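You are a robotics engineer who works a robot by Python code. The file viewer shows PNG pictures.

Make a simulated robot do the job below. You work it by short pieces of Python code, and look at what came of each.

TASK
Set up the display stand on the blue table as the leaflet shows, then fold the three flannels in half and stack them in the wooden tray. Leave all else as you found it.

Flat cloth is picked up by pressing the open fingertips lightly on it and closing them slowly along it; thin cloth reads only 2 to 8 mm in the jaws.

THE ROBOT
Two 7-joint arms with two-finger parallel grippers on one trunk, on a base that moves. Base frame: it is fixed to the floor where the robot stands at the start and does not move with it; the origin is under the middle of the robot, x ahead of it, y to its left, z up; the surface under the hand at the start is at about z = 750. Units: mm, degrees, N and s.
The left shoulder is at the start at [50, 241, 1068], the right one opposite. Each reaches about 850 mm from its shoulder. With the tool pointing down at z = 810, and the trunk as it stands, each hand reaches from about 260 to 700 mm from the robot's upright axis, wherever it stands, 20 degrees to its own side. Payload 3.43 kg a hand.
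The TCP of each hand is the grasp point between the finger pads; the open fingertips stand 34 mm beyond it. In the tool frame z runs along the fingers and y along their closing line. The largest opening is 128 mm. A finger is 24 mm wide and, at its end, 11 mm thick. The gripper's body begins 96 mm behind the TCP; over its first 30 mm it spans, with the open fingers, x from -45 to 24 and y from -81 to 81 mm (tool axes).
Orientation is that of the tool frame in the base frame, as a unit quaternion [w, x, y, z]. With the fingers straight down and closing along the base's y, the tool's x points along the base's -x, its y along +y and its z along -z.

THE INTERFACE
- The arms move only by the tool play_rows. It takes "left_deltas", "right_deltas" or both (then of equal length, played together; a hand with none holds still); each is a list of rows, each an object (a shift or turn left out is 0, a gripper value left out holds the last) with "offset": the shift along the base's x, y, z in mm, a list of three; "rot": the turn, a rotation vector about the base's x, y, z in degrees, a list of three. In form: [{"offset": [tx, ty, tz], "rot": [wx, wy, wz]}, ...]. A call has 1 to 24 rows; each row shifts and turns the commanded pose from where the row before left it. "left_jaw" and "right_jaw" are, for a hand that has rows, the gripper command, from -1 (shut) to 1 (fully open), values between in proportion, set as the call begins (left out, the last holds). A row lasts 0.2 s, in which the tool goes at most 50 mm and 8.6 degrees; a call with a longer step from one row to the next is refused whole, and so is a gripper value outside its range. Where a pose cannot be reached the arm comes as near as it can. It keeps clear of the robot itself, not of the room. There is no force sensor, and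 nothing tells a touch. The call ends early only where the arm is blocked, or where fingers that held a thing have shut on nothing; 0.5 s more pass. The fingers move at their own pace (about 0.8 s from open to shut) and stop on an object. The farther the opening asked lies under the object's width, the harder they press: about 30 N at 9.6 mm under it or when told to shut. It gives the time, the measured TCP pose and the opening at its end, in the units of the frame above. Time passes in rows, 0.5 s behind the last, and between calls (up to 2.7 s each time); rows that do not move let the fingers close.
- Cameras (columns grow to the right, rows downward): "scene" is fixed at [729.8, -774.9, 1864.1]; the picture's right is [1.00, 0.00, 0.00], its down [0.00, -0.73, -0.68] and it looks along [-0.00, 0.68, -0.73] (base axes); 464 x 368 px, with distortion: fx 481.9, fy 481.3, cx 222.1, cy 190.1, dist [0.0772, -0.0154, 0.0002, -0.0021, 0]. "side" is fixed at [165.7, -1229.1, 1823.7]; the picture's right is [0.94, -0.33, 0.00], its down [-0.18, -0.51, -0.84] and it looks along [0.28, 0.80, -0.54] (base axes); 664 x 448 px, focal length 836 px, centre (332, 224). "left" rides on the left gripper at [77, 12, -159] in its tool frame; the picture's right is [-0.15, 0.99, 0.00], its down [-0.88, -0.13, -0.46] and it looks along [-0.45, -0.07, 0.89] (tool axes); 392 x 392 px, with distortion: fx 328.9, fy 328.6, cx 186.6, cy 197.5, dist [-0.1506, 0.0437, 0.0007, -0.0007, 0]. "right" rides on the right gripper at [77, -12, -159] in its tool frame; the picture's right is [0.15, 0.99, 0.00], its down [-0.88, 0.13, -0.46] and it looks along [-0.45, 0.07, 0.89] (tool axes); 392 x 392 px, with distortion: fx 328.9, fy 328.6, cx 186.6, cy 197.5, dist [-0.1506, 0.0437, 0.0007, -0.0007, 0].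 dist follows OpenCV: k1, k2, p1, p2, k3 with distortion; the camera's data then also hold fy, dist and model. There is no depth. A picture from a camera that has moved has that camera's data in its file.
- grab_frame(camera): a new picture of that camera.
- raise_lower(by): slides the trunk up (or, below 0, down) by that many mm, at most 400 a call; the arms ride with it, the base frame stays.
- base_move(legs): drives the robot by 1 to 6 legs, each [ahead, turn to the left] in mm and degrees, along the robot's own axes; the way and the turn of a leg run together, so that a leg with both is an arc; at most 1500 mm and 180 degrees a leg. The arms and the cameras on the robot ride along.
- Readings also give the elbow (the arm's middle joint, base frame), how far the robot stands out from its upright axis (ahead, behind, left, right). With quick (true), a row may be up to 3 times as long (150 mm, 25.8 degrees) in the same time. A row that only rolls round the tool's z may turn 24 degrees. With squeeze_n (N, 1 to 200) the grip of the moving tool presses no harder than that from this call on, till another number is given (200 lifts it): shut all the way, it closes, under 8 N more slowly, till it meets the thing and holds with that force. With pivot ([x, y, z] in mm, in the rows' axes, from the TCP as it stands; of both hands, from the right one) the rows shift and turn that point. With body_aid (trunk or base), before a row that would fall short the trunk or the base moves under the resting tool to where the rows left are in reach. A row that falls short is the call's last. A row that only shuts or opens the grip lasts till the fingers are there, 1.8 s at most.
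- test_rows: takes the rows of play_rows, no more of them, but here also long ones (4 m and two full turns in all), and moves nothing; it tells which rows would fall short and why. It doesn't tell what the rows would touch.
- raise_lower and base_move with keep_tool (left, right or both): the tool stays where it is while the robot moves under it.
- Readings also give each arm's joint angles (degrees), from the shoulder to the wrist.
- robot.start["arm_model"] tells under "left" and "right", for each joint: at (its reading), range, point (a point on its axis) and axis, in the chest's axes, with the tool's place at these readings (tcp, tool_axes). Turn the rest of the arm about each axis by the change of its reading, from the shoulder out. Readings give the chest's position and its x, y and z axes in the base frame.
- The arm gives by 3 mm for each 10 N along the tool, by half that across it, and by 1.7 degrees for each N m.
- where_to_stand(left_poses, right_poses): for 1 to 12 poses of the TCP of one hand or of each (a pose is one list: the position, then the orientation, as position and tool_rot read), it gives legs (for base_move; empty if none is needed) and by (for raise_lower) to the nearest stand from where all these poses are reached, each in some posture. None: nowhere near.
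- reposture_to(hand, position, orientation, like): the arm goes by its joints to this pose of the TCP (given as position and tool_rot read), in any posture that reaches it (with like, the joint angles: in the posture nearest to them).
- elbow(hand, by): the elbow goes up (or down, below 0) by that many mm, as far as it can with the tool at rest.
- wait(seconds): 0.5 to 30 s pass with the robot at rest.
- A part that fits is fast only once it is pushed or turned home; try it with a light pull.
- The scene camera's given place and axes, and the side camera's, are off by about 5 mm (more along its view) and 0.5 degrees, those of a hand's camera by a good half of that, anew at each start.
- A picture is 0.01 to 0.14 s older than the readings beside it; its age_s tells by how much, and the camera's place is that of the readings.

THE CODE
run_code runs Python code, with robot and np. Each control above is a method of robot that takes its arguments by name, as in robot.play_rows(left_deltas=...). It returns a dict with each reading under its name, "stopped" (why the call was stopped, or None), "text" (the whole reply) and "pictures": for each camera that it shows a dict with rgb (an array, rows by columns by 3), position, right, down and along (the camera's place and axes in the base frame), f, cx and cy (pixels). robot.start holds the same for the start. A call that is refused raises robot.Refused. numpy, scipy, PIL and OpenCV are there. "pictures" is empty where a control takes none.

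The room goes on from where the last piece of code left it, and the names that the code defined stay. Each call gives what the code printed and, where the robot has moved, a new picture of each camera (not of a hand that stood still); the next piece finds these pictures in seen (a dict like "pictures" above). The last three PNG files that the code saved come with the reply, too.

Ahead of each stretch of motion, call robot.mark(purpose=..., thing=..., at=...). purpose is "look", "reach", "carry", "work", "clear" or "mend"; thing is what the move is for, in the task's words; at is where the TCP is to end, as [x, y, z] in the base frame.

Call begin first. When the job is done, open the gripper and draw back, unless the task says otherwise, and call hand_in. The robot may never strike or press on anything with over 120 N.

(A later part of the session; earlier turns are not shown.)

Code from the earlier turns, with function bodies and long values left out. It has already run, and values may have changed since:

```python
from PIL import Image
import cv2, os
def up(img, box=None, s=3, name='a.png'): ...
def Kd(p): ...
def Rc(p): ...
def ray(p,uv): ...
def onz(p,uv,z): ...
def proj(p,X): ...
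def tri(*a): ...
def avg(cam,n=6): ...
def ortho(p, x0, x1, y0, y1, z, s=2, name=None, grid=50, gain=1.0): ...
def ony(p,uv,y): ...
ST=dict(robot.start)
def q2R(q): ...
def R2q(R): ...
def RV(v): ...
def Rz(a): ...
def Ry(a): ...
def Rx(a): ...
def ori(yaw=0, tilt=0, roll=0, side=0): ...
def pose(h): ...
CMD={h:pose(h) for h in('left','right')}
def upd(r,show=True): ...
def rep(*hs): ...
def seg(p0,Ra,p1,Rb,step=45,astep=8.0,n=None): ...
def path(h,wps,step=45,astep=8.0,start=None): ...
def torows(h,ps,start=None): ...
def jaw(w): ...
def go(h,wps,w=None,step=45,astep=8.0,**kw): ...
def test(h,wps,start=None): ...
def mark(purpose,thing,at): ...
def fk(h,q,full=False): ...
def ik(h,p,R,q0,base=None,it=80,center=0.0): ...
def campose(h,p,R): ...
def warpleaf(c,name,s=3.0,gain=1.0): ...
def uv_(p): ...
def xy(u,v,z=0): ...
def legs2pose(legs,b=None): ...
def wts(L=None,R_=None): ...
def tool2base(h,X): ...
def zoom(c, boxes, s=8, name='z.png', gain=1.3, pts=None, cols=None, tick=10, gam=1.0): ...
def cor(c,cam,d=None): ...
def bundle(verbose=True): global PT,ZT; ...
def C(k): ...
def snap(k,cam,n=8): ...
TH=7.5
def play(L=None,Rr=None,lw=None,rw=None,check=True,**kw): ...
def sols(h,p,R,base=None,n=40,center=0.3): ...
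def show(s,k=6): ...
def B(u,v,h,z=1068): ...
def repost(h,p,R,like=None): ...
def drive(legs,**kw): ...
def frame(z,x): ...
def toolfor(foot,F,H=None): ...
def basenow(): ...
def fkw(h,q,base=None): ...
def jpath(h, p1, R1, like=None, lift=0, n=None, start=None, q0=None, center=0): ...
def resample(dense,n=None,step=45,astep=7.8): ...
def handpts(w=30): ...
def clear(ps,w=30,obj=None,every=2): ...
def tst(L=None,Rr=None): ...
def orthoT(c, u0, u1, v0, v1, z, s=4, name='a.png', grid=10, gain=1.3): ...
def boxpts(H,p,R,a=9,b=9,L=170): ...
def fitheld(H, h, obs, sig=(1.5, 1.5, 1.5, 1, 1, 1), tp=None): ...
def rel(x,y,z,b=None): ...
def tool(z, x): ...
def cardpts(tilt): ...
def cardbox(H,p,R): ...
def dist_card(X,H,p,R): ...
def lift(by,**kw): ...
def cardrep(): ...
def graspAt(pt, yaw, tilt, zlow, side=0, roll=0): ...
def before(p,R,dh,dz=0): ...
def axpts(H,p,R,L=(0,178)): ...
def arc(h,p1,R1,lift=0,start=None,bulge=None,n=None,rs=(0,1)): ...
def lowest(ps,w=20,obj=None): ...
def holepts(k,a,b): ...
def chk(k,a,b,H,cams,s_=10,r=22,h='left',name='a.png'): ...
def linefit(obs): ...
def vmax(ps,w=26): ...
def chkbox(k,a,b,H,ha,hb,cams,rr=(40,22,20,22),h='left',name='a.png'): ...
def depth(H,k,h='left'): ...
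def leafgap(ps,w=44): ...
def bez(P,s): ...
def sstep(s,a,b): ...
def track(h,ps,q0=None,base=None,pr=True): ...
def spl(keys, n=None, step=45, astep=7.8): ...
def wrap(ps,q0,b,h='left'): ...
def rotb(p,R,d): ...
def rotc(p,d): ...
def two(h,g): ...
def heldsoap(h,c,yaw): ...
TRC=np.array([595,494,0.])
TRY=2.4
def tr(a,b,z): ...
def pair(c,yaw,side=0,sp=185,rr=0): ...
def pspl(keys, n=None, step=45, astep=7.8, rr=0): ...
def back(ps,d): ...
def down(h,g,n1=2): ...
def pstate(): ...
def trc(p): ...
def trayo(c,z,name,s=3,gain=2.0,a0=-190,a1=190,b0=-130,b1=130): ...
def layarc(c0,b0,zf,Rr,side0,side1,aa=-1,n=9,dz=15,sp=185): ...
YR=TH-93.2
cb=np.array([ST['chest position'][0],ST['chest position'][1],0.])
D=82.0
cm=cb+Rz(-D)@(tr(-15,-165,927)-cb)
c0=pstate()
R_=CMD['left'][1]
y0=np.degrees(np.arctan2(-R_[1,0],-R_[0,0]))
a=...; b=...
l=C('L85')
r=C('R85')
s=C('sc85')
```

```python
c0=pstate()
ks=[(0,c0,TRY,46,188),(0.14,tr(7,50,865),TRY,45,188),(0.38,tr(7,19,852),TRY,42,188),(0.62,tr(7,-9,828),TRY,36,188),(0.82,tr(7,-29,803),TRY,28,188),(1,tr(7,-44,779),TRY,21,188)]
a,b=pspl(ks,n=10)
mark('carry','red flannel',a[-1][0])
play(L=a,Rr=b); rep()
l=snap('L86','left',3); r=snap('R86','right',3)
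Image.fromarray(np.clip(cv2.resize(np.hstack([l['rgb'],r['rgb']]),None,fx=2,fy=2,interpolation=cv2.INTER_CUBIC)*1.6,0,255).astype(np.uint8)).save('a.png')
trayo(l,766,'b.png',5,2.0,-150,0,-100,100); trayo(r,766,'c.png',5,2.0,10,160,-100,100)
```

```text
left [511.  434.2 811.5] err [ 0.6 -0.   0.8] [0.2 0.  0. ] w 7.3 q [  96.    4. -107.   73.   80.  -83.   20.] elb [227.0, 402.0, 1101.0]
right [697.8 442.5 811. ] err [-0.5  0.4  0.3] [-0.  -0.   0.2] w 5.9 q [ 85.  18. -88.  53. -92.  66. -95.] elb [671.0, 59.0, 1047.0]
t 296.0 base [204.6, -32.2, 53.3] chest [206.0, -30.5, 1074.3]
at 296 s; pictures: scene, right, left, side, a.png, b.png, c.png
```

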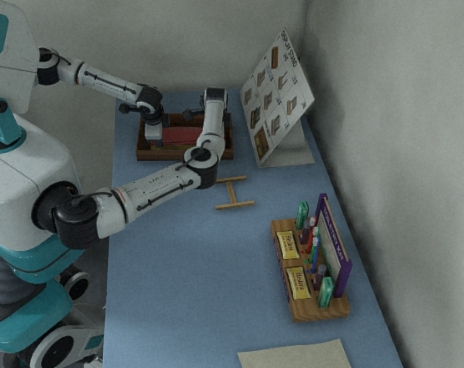

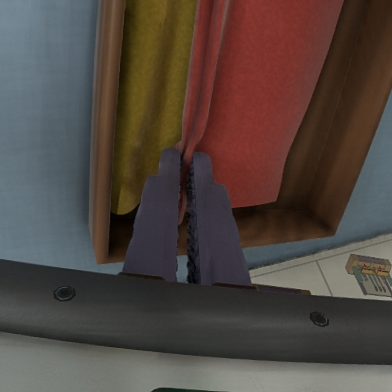

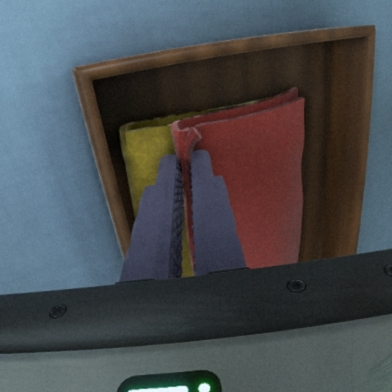

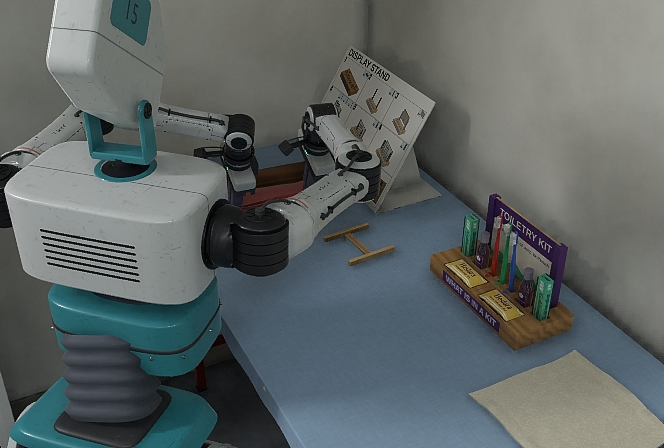

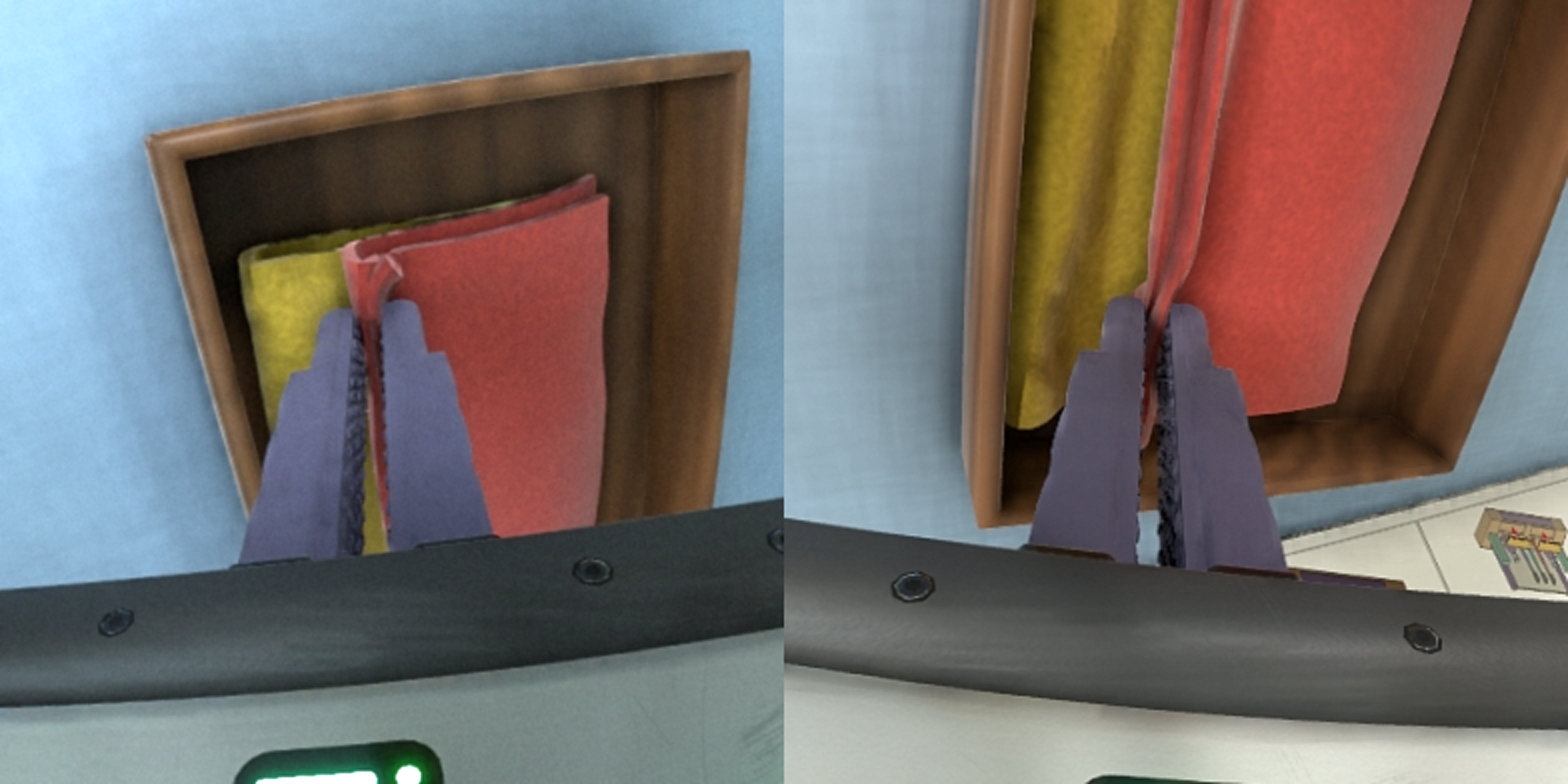

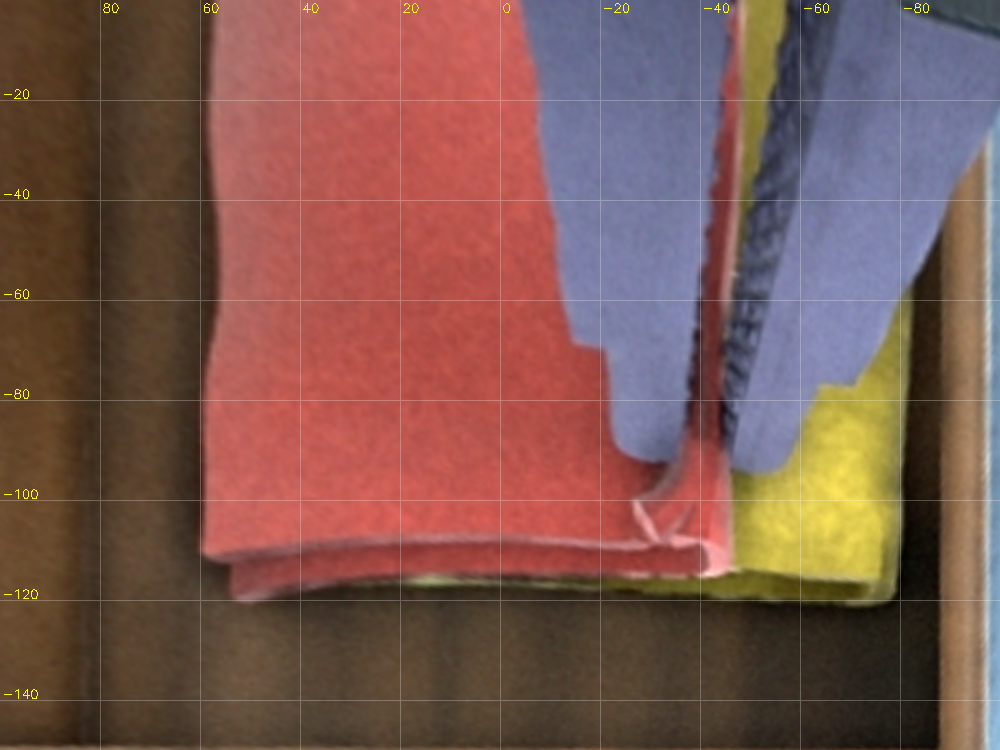

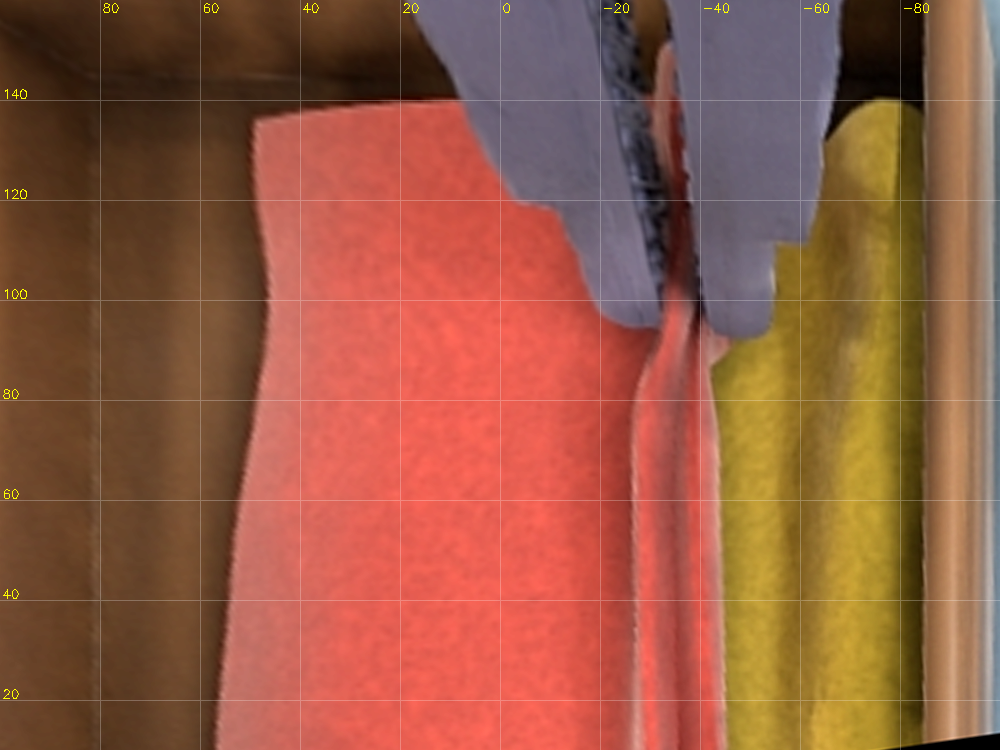

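```python
c0=pstate()
a,b=pspl([(0,c0,TRY,21,188),(1,c0+tr(0,2,1)-TRC,TRY,20,188)],n=3)
mark('clear','red flannel',CMD['left'][0]+[0,0,70])
play(L=a,Rr=b,lw=34,rw=34); rep()
l=snap('L87','left',1); r=snap('R87','right',1)
Image.fromarray(np.clip(cv2.resize(np.hstack([l['rgb'],r['rgb']]),None,fx=2,fy=2,interpolation=cv2.INTER_CUBIC)*1.6,0,255).astype(np.uint8)).save('a.png')
c0=pstate()
a,b=pspl([(0,c0,TRY,20,188),(1,tr(7,-52,812),TRY,19,188)],n=3)
play(L=a,Rr=b); rep()
l=snap('L88','left',2); r=snap('R88','right',2)
Image.fromarray(np.clip(cv2.resize(np.hstack([l['rgb'],r['rgb']]),None,fx=2,fy=2,interpolation=cv2.INTER_CUBIC)*1.6,0,255).astype(np.uint8)).save('b.png')
```

```text
left [510.1 436.7 812.3] err [-0.2 -0.1  0.4] [0. 0. 0.] w 34.3 q [  96.    4. -106.   73.   81.  -83.   19.] elb [224.1, 404.0, 1100.0]
right [698.1 444.7 812.1] err [-0.1  0.1  0.2] [0. 0. 0.] w 33.9 q [ 85.  17. -88.  50. -92.  68. -96.] elb [666.0, 66.0, 1049.0]
t 297.2 base [204.6, -32.2, 53.3] chest [206.0, -30.4, 1074.3]
left [510.5 427.4 844.3] err [-0.2  0.1  0.2] [-0.1 -0.1  0. ] w 34.3 q [  98.    5. -103.   74.   84.  -86.   19.] elb [222.0, 404.0, 1115.0]
right [698.3 434.9 844.4] err [-0.3 -0.3  0.3] [0.1 0.1 0. ] w 33.9 q [ 88.  19. -88.  54. -91.  72. -94.] elb [673.0, 59.0, 1066.0]
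t 298.3 base [204.6, -32.2, 53.3] chest [206.1, -30.5, 1074.3]
at 298 s; pictures: scene, right, left, side, a.png, b.png
```

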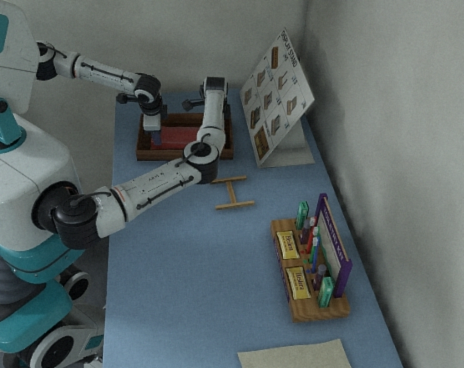

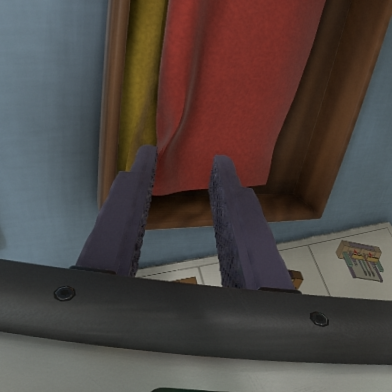

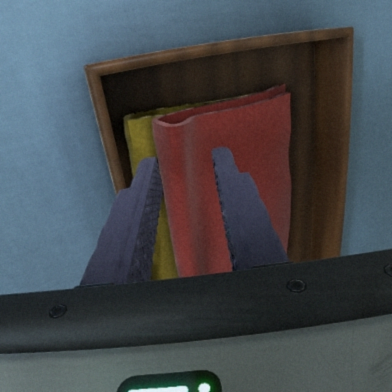

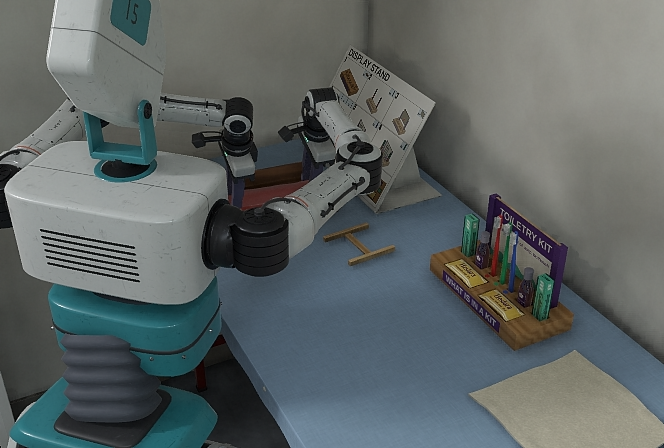

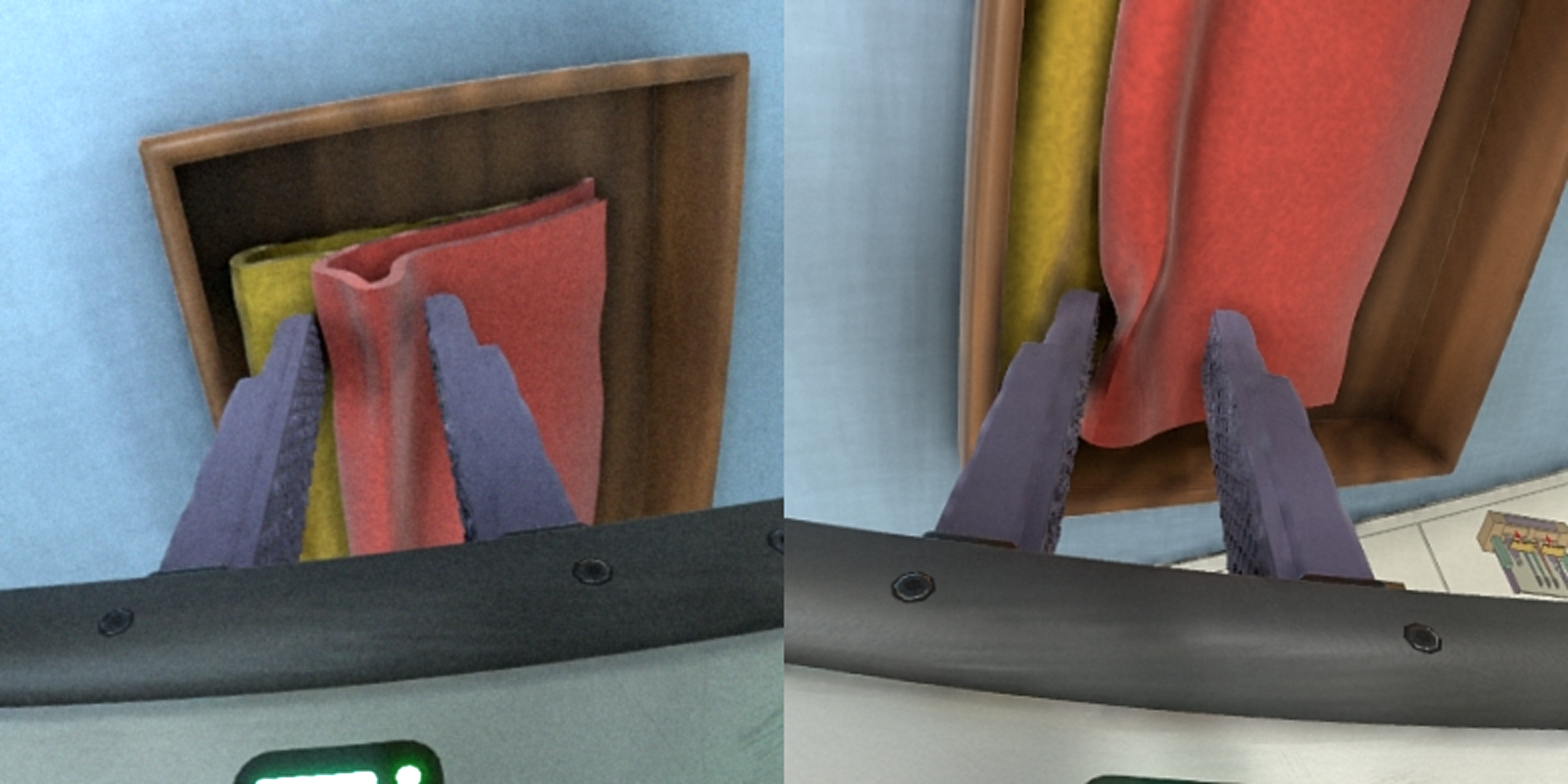

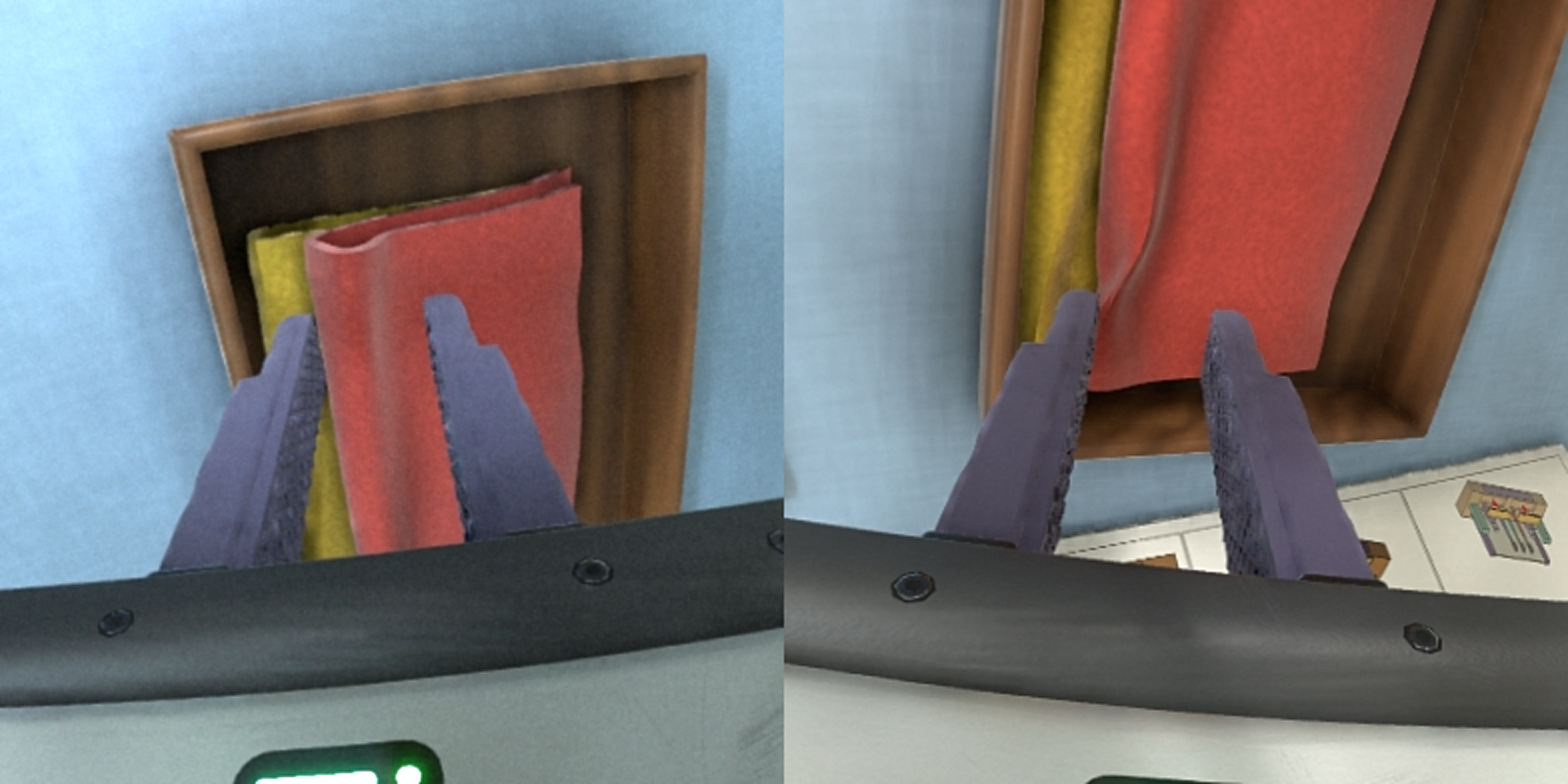

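```python
trayo(C('L88'),768,'b.png',4,2.0,-150,40,-100,100); trayo(C('R88'),768,'c.png',4,2.0,-20,160,-100,100)
qL=np.array(ST['left_joint angles']); qR=np.array(ST['right_joint angles'])
for hd in (-29,-32,-35):
    bs=B(200.2,-57,hd,1074)
    for sd in (32,38,44):
        Lw,Rw=pair(xy(765,-489,762),TH-90,sd,180)
        o1=ik('left',*Lw,qL,bs,center=0.05); o2=ik('right',*Rw,qR,bs,center=0.05)
        print(hd,sd,o1[0].round(),round(o1[1],1),o2[0].round(),round(o2[1],1))
    for nm,pp in (('end',pair(xy(490,-489,762),TH-90,30,180)),('pinch',pair(xy(586,-489,752),TH-90,0,185))):
        o1=ik('left',*pp[0],qL,bs,center=0.05); o2=ik('right',*pp[1],qR,bs,center=0.05)
        print('  ',nm,o1[0].round(),round(o1[1],1),o2[0].round(),round(o2[1],1))
```

```text
-29 32 [ 82. -18. -95.  34.  56. -79.  -3.] 0.0 [ 80.  23. -84.  46. -93.  53. -99.] 0.0
-29 38 [ 81. -17. -97.  39.  49. -80.   3.] 0.0 [ 77.  29. -84.  54. -96.  45. -95.] 0.0
-29 44 [ 79. -17. -99.  42.  42. -82.   8.] 0.0 [ 74.  33. -84.  61. -99.  38. -92.] 0.0
   end [  79.  -22.  -96.   67.   57. -102.   33.] 92.8 [  72.   77.  -84.  112. -103.   51.  -81.] 0.0
   pinch [ 84. -14. -92.  47.  87. -86.   1.] 0.0 [ 87.  33. -95.  61. -89.  83. -91.] 0.0
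-32 32 [ 83. -11. -97.  42.  57. -80.   1.] 0.0 [  80.   16.  -84.   37.  -92.   53. -104.] 0.0
-32 38 [ 82. -11. -99.  46.  51. -82.   7.] 0.0 [ 77.  23. -84.  48. -94.  46. -99.] 0.0
-32 44 [  81.  -12. -100.   49.   44.  -84.   11.] 0.0 [ 75.  27. -83.  55. -96.  38. -96.] 0.0
   end [  83.  -22.  -99.   69.   62. -101.   36.] 49.7 [  73.   71.  -85.  109. -103.   52.  -82.] 0.0
   pinch [ 85.  -9. -93.  53.  87. -85.   5.] 0.0 [ 87.  27. -95.  56. -89.  83. -93.] 0.0
-35 32 [ 84.  -5. -98.  49.  59. -82.   5.] 0.0 [  80.    7.  -82.   26.  -89.   54. -110.] 0.0
-35 38 [  83.   -6. -100.   53.   52.  -83.   10.] 0.0 [  78.   16.  -83.   41.  -92.   46. -104.] 0.0
-35 44 [  82.   -7. -102.   55.   46.  -85.   15.] 0.0 [  75.   21.  -83.   49.  -94.   39. -101.] 0.0
   end [  87.  -22. -102.   72.   68.  -98.   41.] 10.8 [  74.   66.  -85.  107. -102.   53.  -83.] 0.0
   pinch [ 86.  -4. -94.  59.  88. -85.   8.] 0.0 [ 87.  21. -94.  50. -89.  84. -96.] 0.0
at 298 s; pictures: b.png, c.png
```

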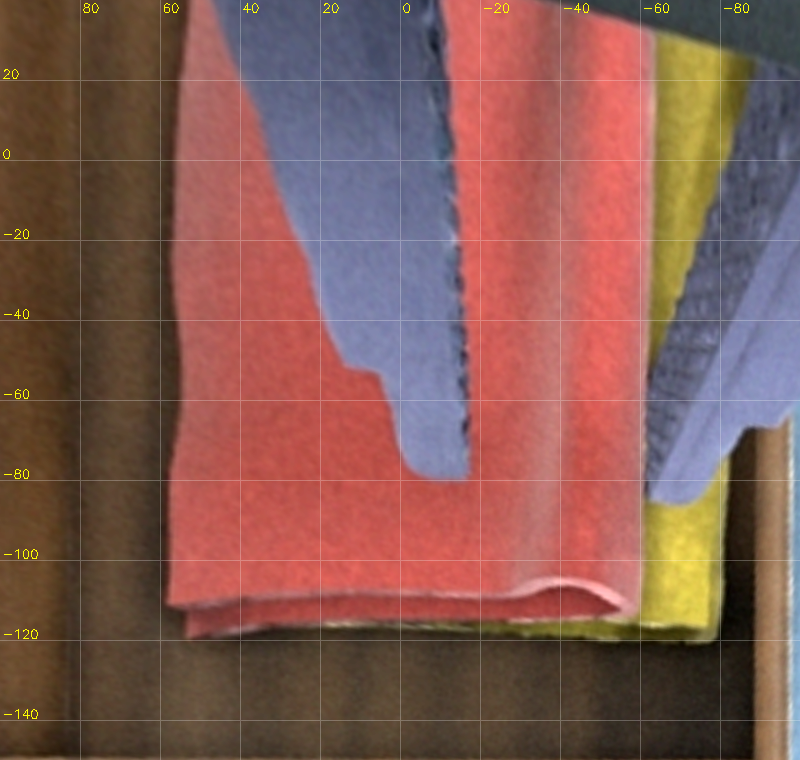

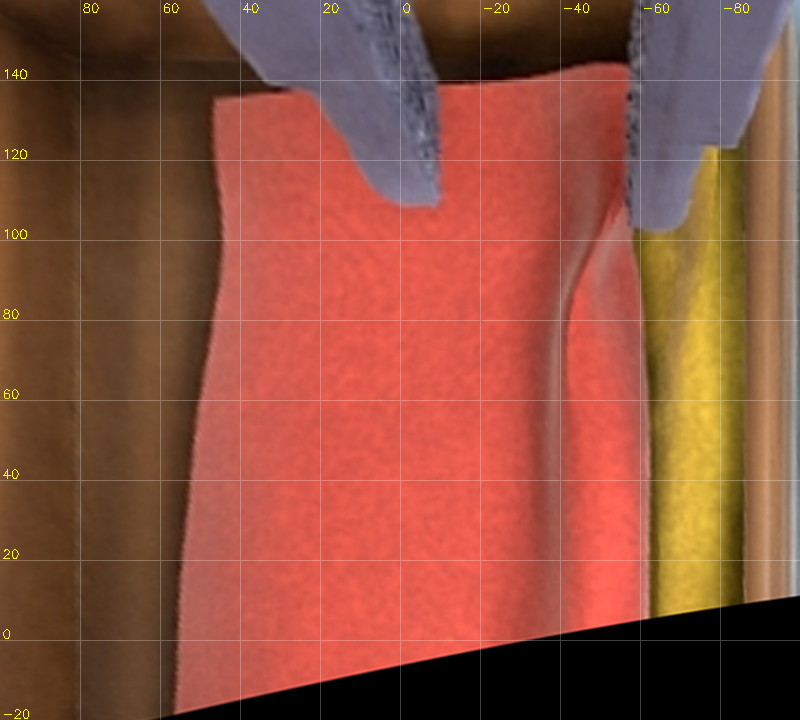

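```python
c0=pstate()
a,b=pspl([(0,c0,TRY,19,188),(1,tr(0,-85,862),TRY-3,27,184)],step=25)
mark('clear','red flannel',a[-1][0])
play(L=a,Rr=b,lw=6,rw=6); rep()
l=snap('L89','left',3); r=snap('R89','right',3)
Image.fromarray(np.clip(cv2.resize(np.hstack([l['rgb'],r['rgb']]),None,fx=2,fy=2,interpolation=cv2.INTER_CUBIC)*1.6,0,255).astype(np.uint8)).save('a.png')
mark('reach','white flannel',pair(xy(765,-489,762),TH-90,36,180)[0][0])
drive([[0,-80.0]]); rep(); print(uv_(pstate()))
l=snap('L90','left',4); r=snap('R90','right',4); s=snap('sc90','scene',8)
zoom(s,[(130,105,240,165)],10,'b.png',1.8)
tiles=[]
for c in (l,r):
    orthoT(c,700,1010,-640,-330,755,2.5,'t.png',20); tiles.append(np.array(Image.open('t.png')))
os.remove('t.png'); Image.fromarray(np.hstack(tiles)).save('c.png')
```

```text
left [506.4 394.7 891.8] err [-0.   0.1 -0.5] [ 0.1  0.1 -0.2] w 14.3 q [ 105.    2. -104.   83.   82.  -91.   26.] elb [227.0, 391.0, 1152.0]
right [690.  392.8 892.4] err [-0.4  0.1  0.1] [0.1 0.1 0. ] w 13.6 q [ 91.  34. -86.  80. -95.  68. -80.] elb [716.0, -14.0, 1079.0]
t 299.4 base [204.6, -32.1, 53.3] chest [206.0, -30.3, 1074.0]
base [207.8, -31.7, -27.4] uv [202. -59.] rel -34.9 chest [206.2, -30.3, 1074.0] out [660.0, 280.0, 300.0, 460.0]
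left [ 674.4 -258.1  891.5] err [0. 0. 0.] [0. 0. 0.] w 5.6 q [ 105.    2. -104.   83.   82.  -91.   26.] elb [625.0, 16.0, 1151.0]
right [ 702.3 -439.6  892.3] err [0. 0. 0.] [0. 0. 0.] w 7.7 q [ 91.  34. -86.  80. -95.  68. -80.] elb [306.0, -530.0, 1079.0]
t 303.3 base [207.8, -31.7, -27.4] chest [206.2, -30.3, 1074.0]
[ 652.52044286 -435.41659668]
at 303 s; pictures: scene, right, left, side, a.png, b.png, c.png
```

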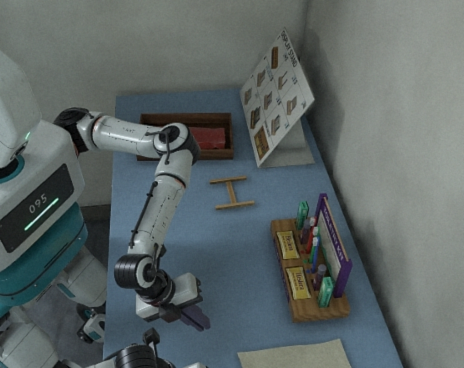

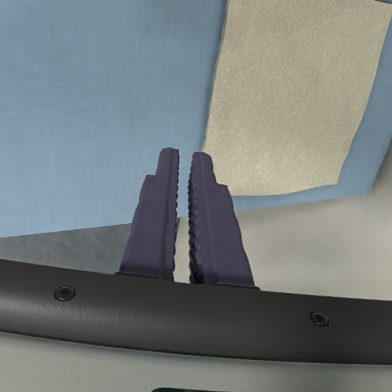

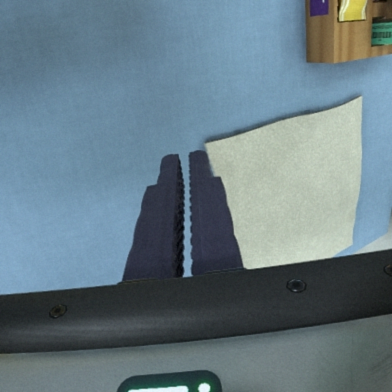

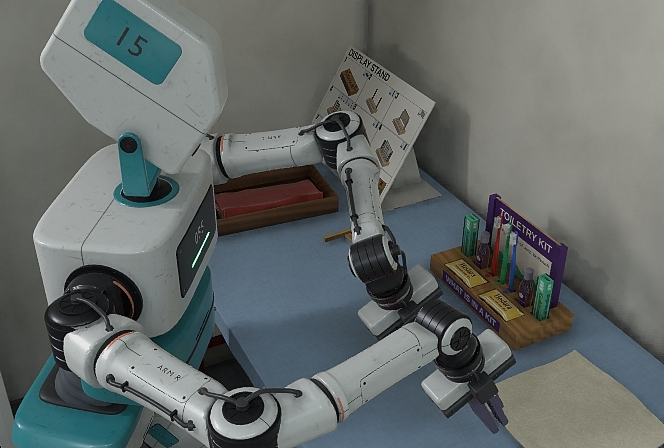

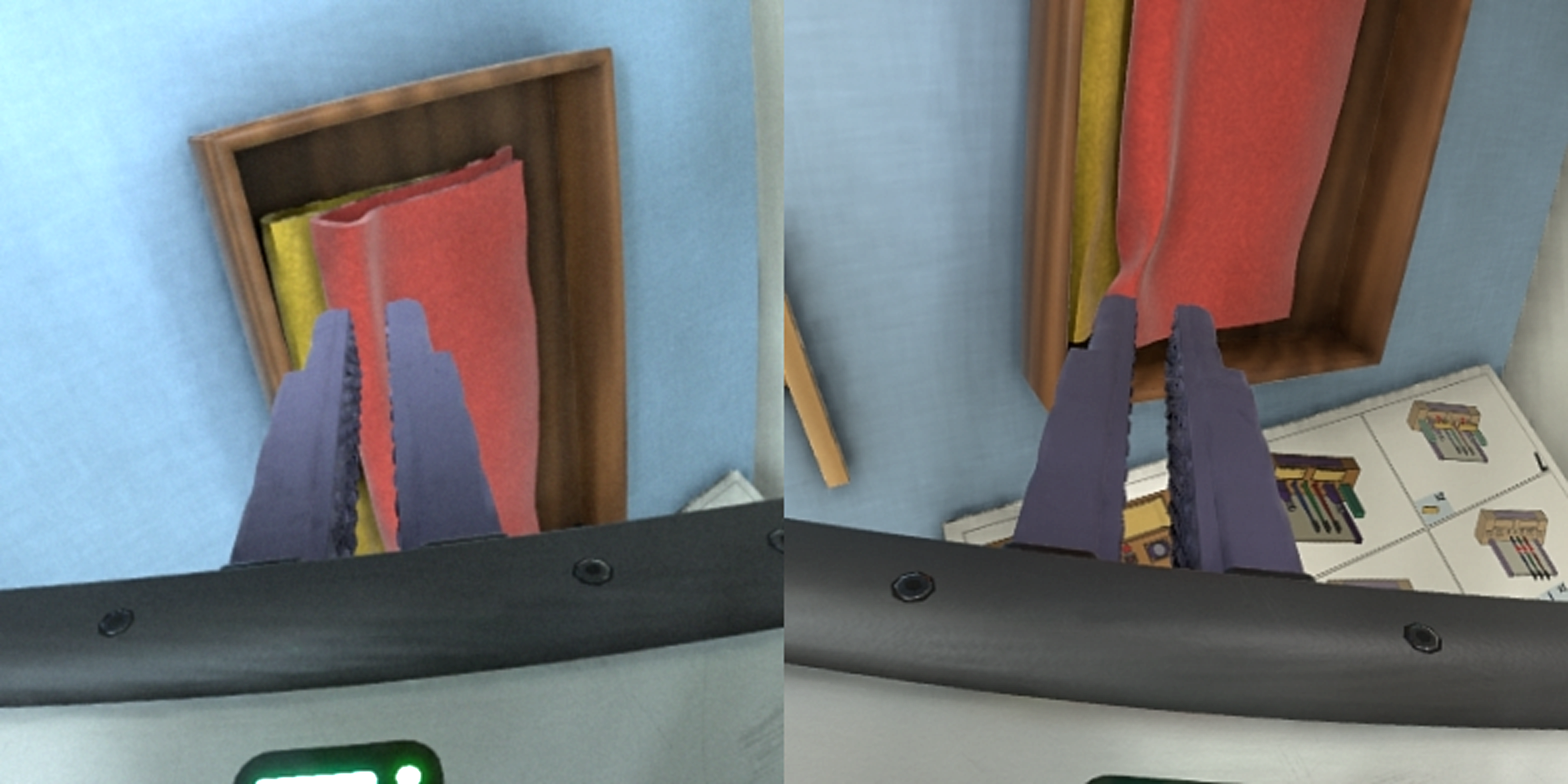

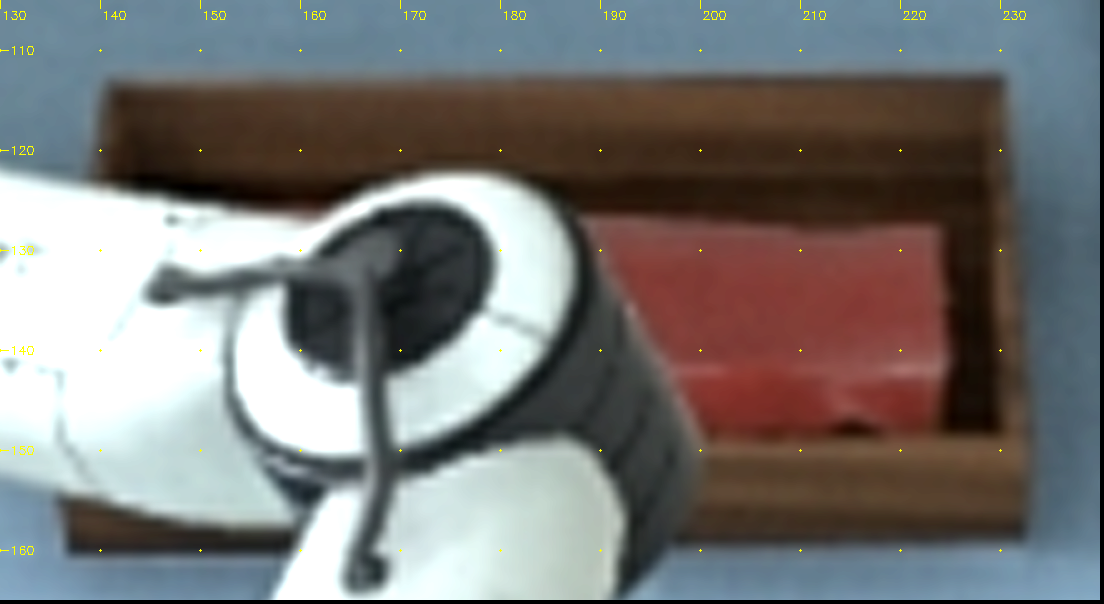

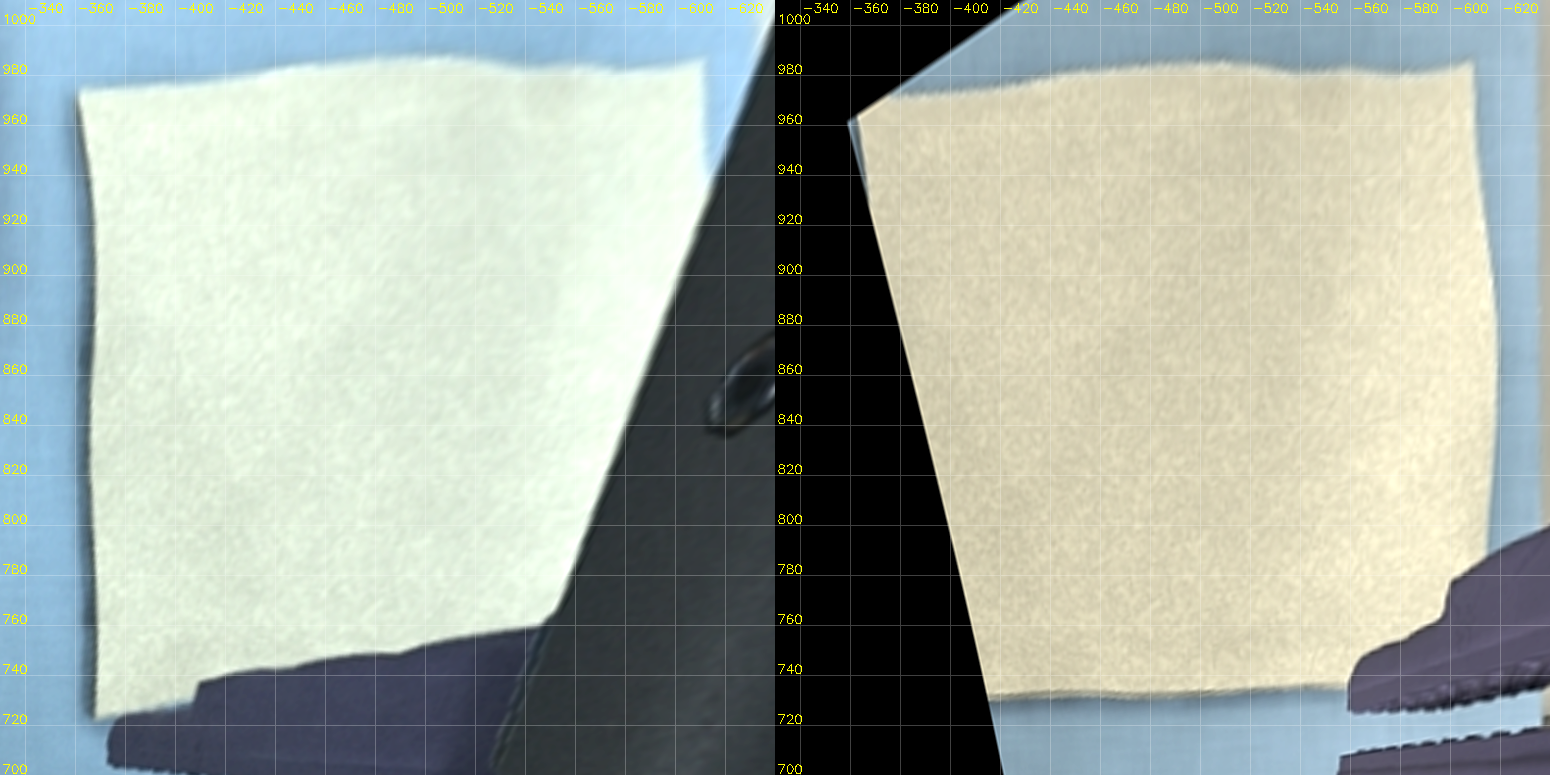

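```python
c0=pstate(); R_=CMD['left'][1]; y0=np.degrees(np.arctan2(-R_[1,0],-R_[0,0])); print(y0-TH)
cw=xy(768,-488,759.5); YW=TH-88
a,b=pspl([(0,c0,y0,27,184),(0.7,xy(750,-480,800),YW,34,178),(1,cw+[0,0,10],YW,36,176)],step=35)
a2,b2=pspl([(0,cw+[0,0,10],YW,36,176),(1,cw,YW,36,176)],n=2)
a3,b3=pspl([(0,cw,YW,36,176),(1,xy(498,-483,757.0),TH-90,22,176)],n=12)
if tst(L=a+a2+a3,Rr=b+b2+b3):
    play(L=a+a2,Rr=b+b2); rep()
```

```text
-88.90748206575803
every row is in reach
left [ 790.7 -300.2  789.1] err [-0.2 -0.1  2.1] [ 0.  -0.  -0.2] w 5.2 q [  90.  -10. -114.   48.   69.  -77.   12.] elb [598.0, -40.0, 1066.0]
right [ 819.7 -474.   789.9] err [-0.2 -0.3  2.9] [0.2 0.  0.1] w 7.3 q [  78.   11.  -80.   31.  -89.   50. -112.] elb [391.0, -441.0, 1016.0]
t 305.2 base [207.8, -31.8, -27.4] chest [205.3, -30.0, 1074.5]
at 305 s; pictures: scene, right, left, side
```

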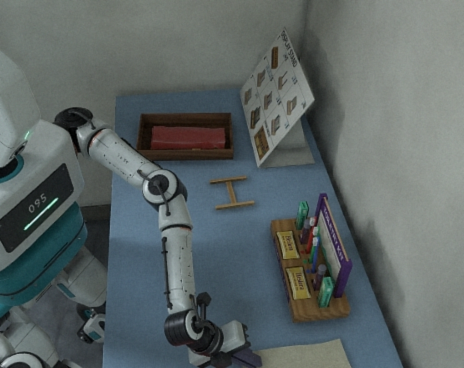

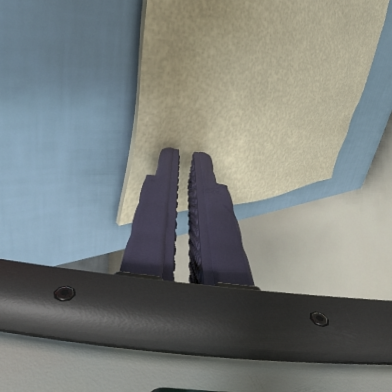

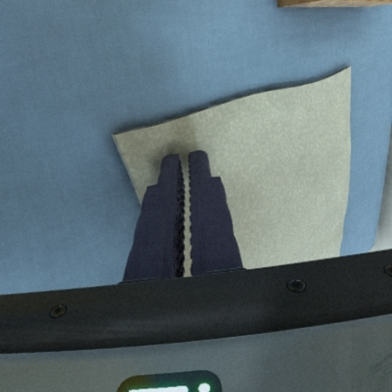

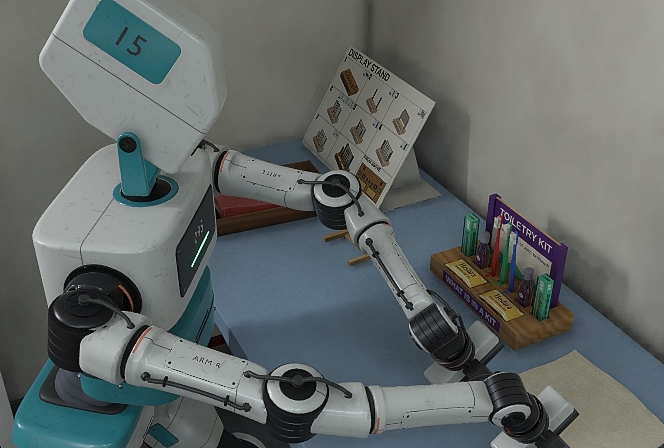

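```python
def dragpose(s):
    sd=36-14*s; c=xy(768-270*s,-488+5*s,752.4+13.8*np.sin(np.radians(sd)))
    L_,R__=pair(c,YW-2*s,sd,176); return L_,(R__[0]+[0,0,0.4],R__[1])
ss=[0.03,0.1,0.19]+list(np.linspace(0.19,0.95,8)[1:])+[1.0]
DP=[dragpose(s) for s in ss]
mark('work','white flannel',DP[-1][0][0])
play(L=[d[0] for d in DP[:3]],Rr=[d[1] for d in DP[:3]]); rep()
```

```text
left [ 741.7 -305.7  789.6] err [-0.  -0.3  1.2] [ 0.3 -0.4  0.2] w 5.2 q [  91.  -10. -112.   56.   70.  -81.   18.] elb [598.1, -40.0, 1072.0]
right [ 770.2 -479.1  790.1] err [0.6 0.1 1.3] [-0.2 -0.6 -0. ] w 7.3 q [ 78.  25. -85.  55. -95.  51. -97.] elb [341.0, -497.0, 1018.0]
t 306.3 base [207.8, -31.8, -27.4] chest [206.0, -30.2, 1074.4]
at 306 s; pictures: scene, right, left, side
```

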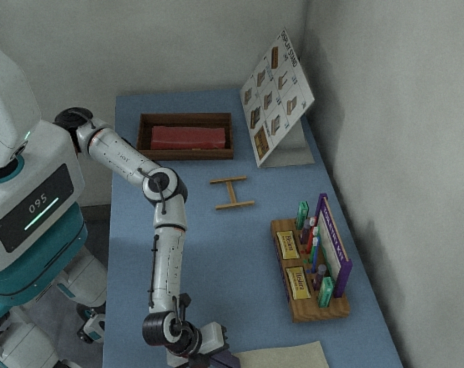

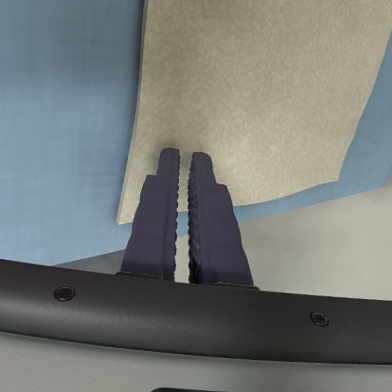

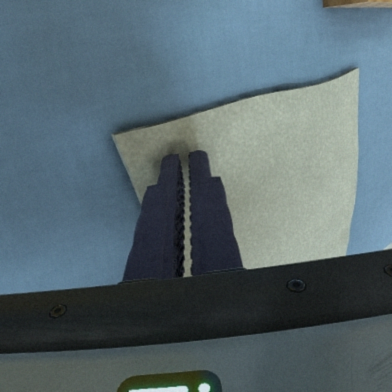

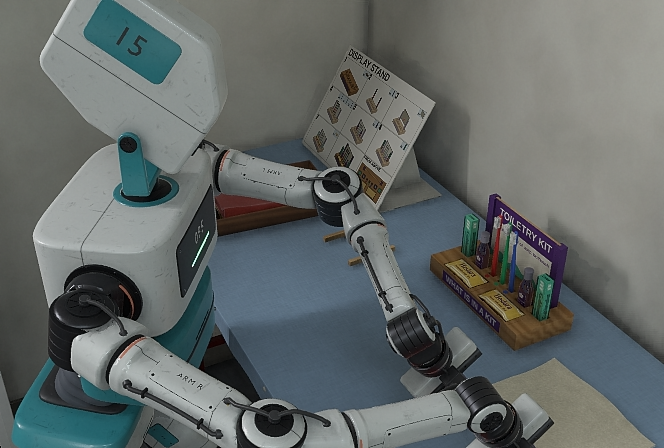

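```python
play(L=[d[0] for d in DP[3:]],Rr=[d[1] for d in DP[3:]]); rep()
c0=pstate()
a,b=pspl([(0,c0,TH-90,22,176),(0.3,c0+xy(6,0,26),TH-90,18,178),(1,xy(588,-484,800),TH-90.5,0,185)],step=30)
mark('reach','white flannel',pair(xy(588,-484,752.5),TH-90)[0][0])
play(L=a[:1],Rr=b[:1]); play(L=a[1:],Rr=b[1:],lw=60,rw=60); rep()
l=snap('L91','left',6); r=snap('R91','right',6)
orthoT(l,430,750,-640,-330,755,3,'a.png',20,1.1); orthoT(r,430,750,-640,-330,755,3,'b.png',20,1.1)
```

```text
left [ 532.1 -328.3  790.3] err [-0.6 -0.   1.2] [0.1 0.  0. ] w 5.2 q [  92.  -18. -104.   74.   78.  -90.   38.] elb [565.0, -74.0, 1077.0]
right [ 555.  -503.5  790.7] err [-0.6 -0.7  1.2] [ 0.1 -0.1 -0.1] w 7.3 q [  81.   60.  -90.  102. -100.   62.  -81.] elb [175.0, -575.0, 1046.0]
t 308.3 base [207.8, -31.8, -27.4] chest [206.0, -30.2, 1073.9]
left [ 634.8 -310.9  833.8] err [-0.1  0.4 -0.2] [-0.   0.2 -0. ] w 59.8 q [ 90.  -2. -91.  61.  90. -89.   8.] elb [620.0, -10.0, 1073.0]
right [ 657.3 -494.7  834.6] err [-0.1  0.2  0.6] [-0.   0.2 -0.2] w 60.5 q [ 90.  22. -91.  52. -90.  90. -94.] elb [357.0, -489.0, 1073.0]
t 310.3 base [207.8, -31.8, -27.4] chest [206.0, -30.4, 1073.9]
at 310 s; pictures: scene, right, left, side, a.png, b.png
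```

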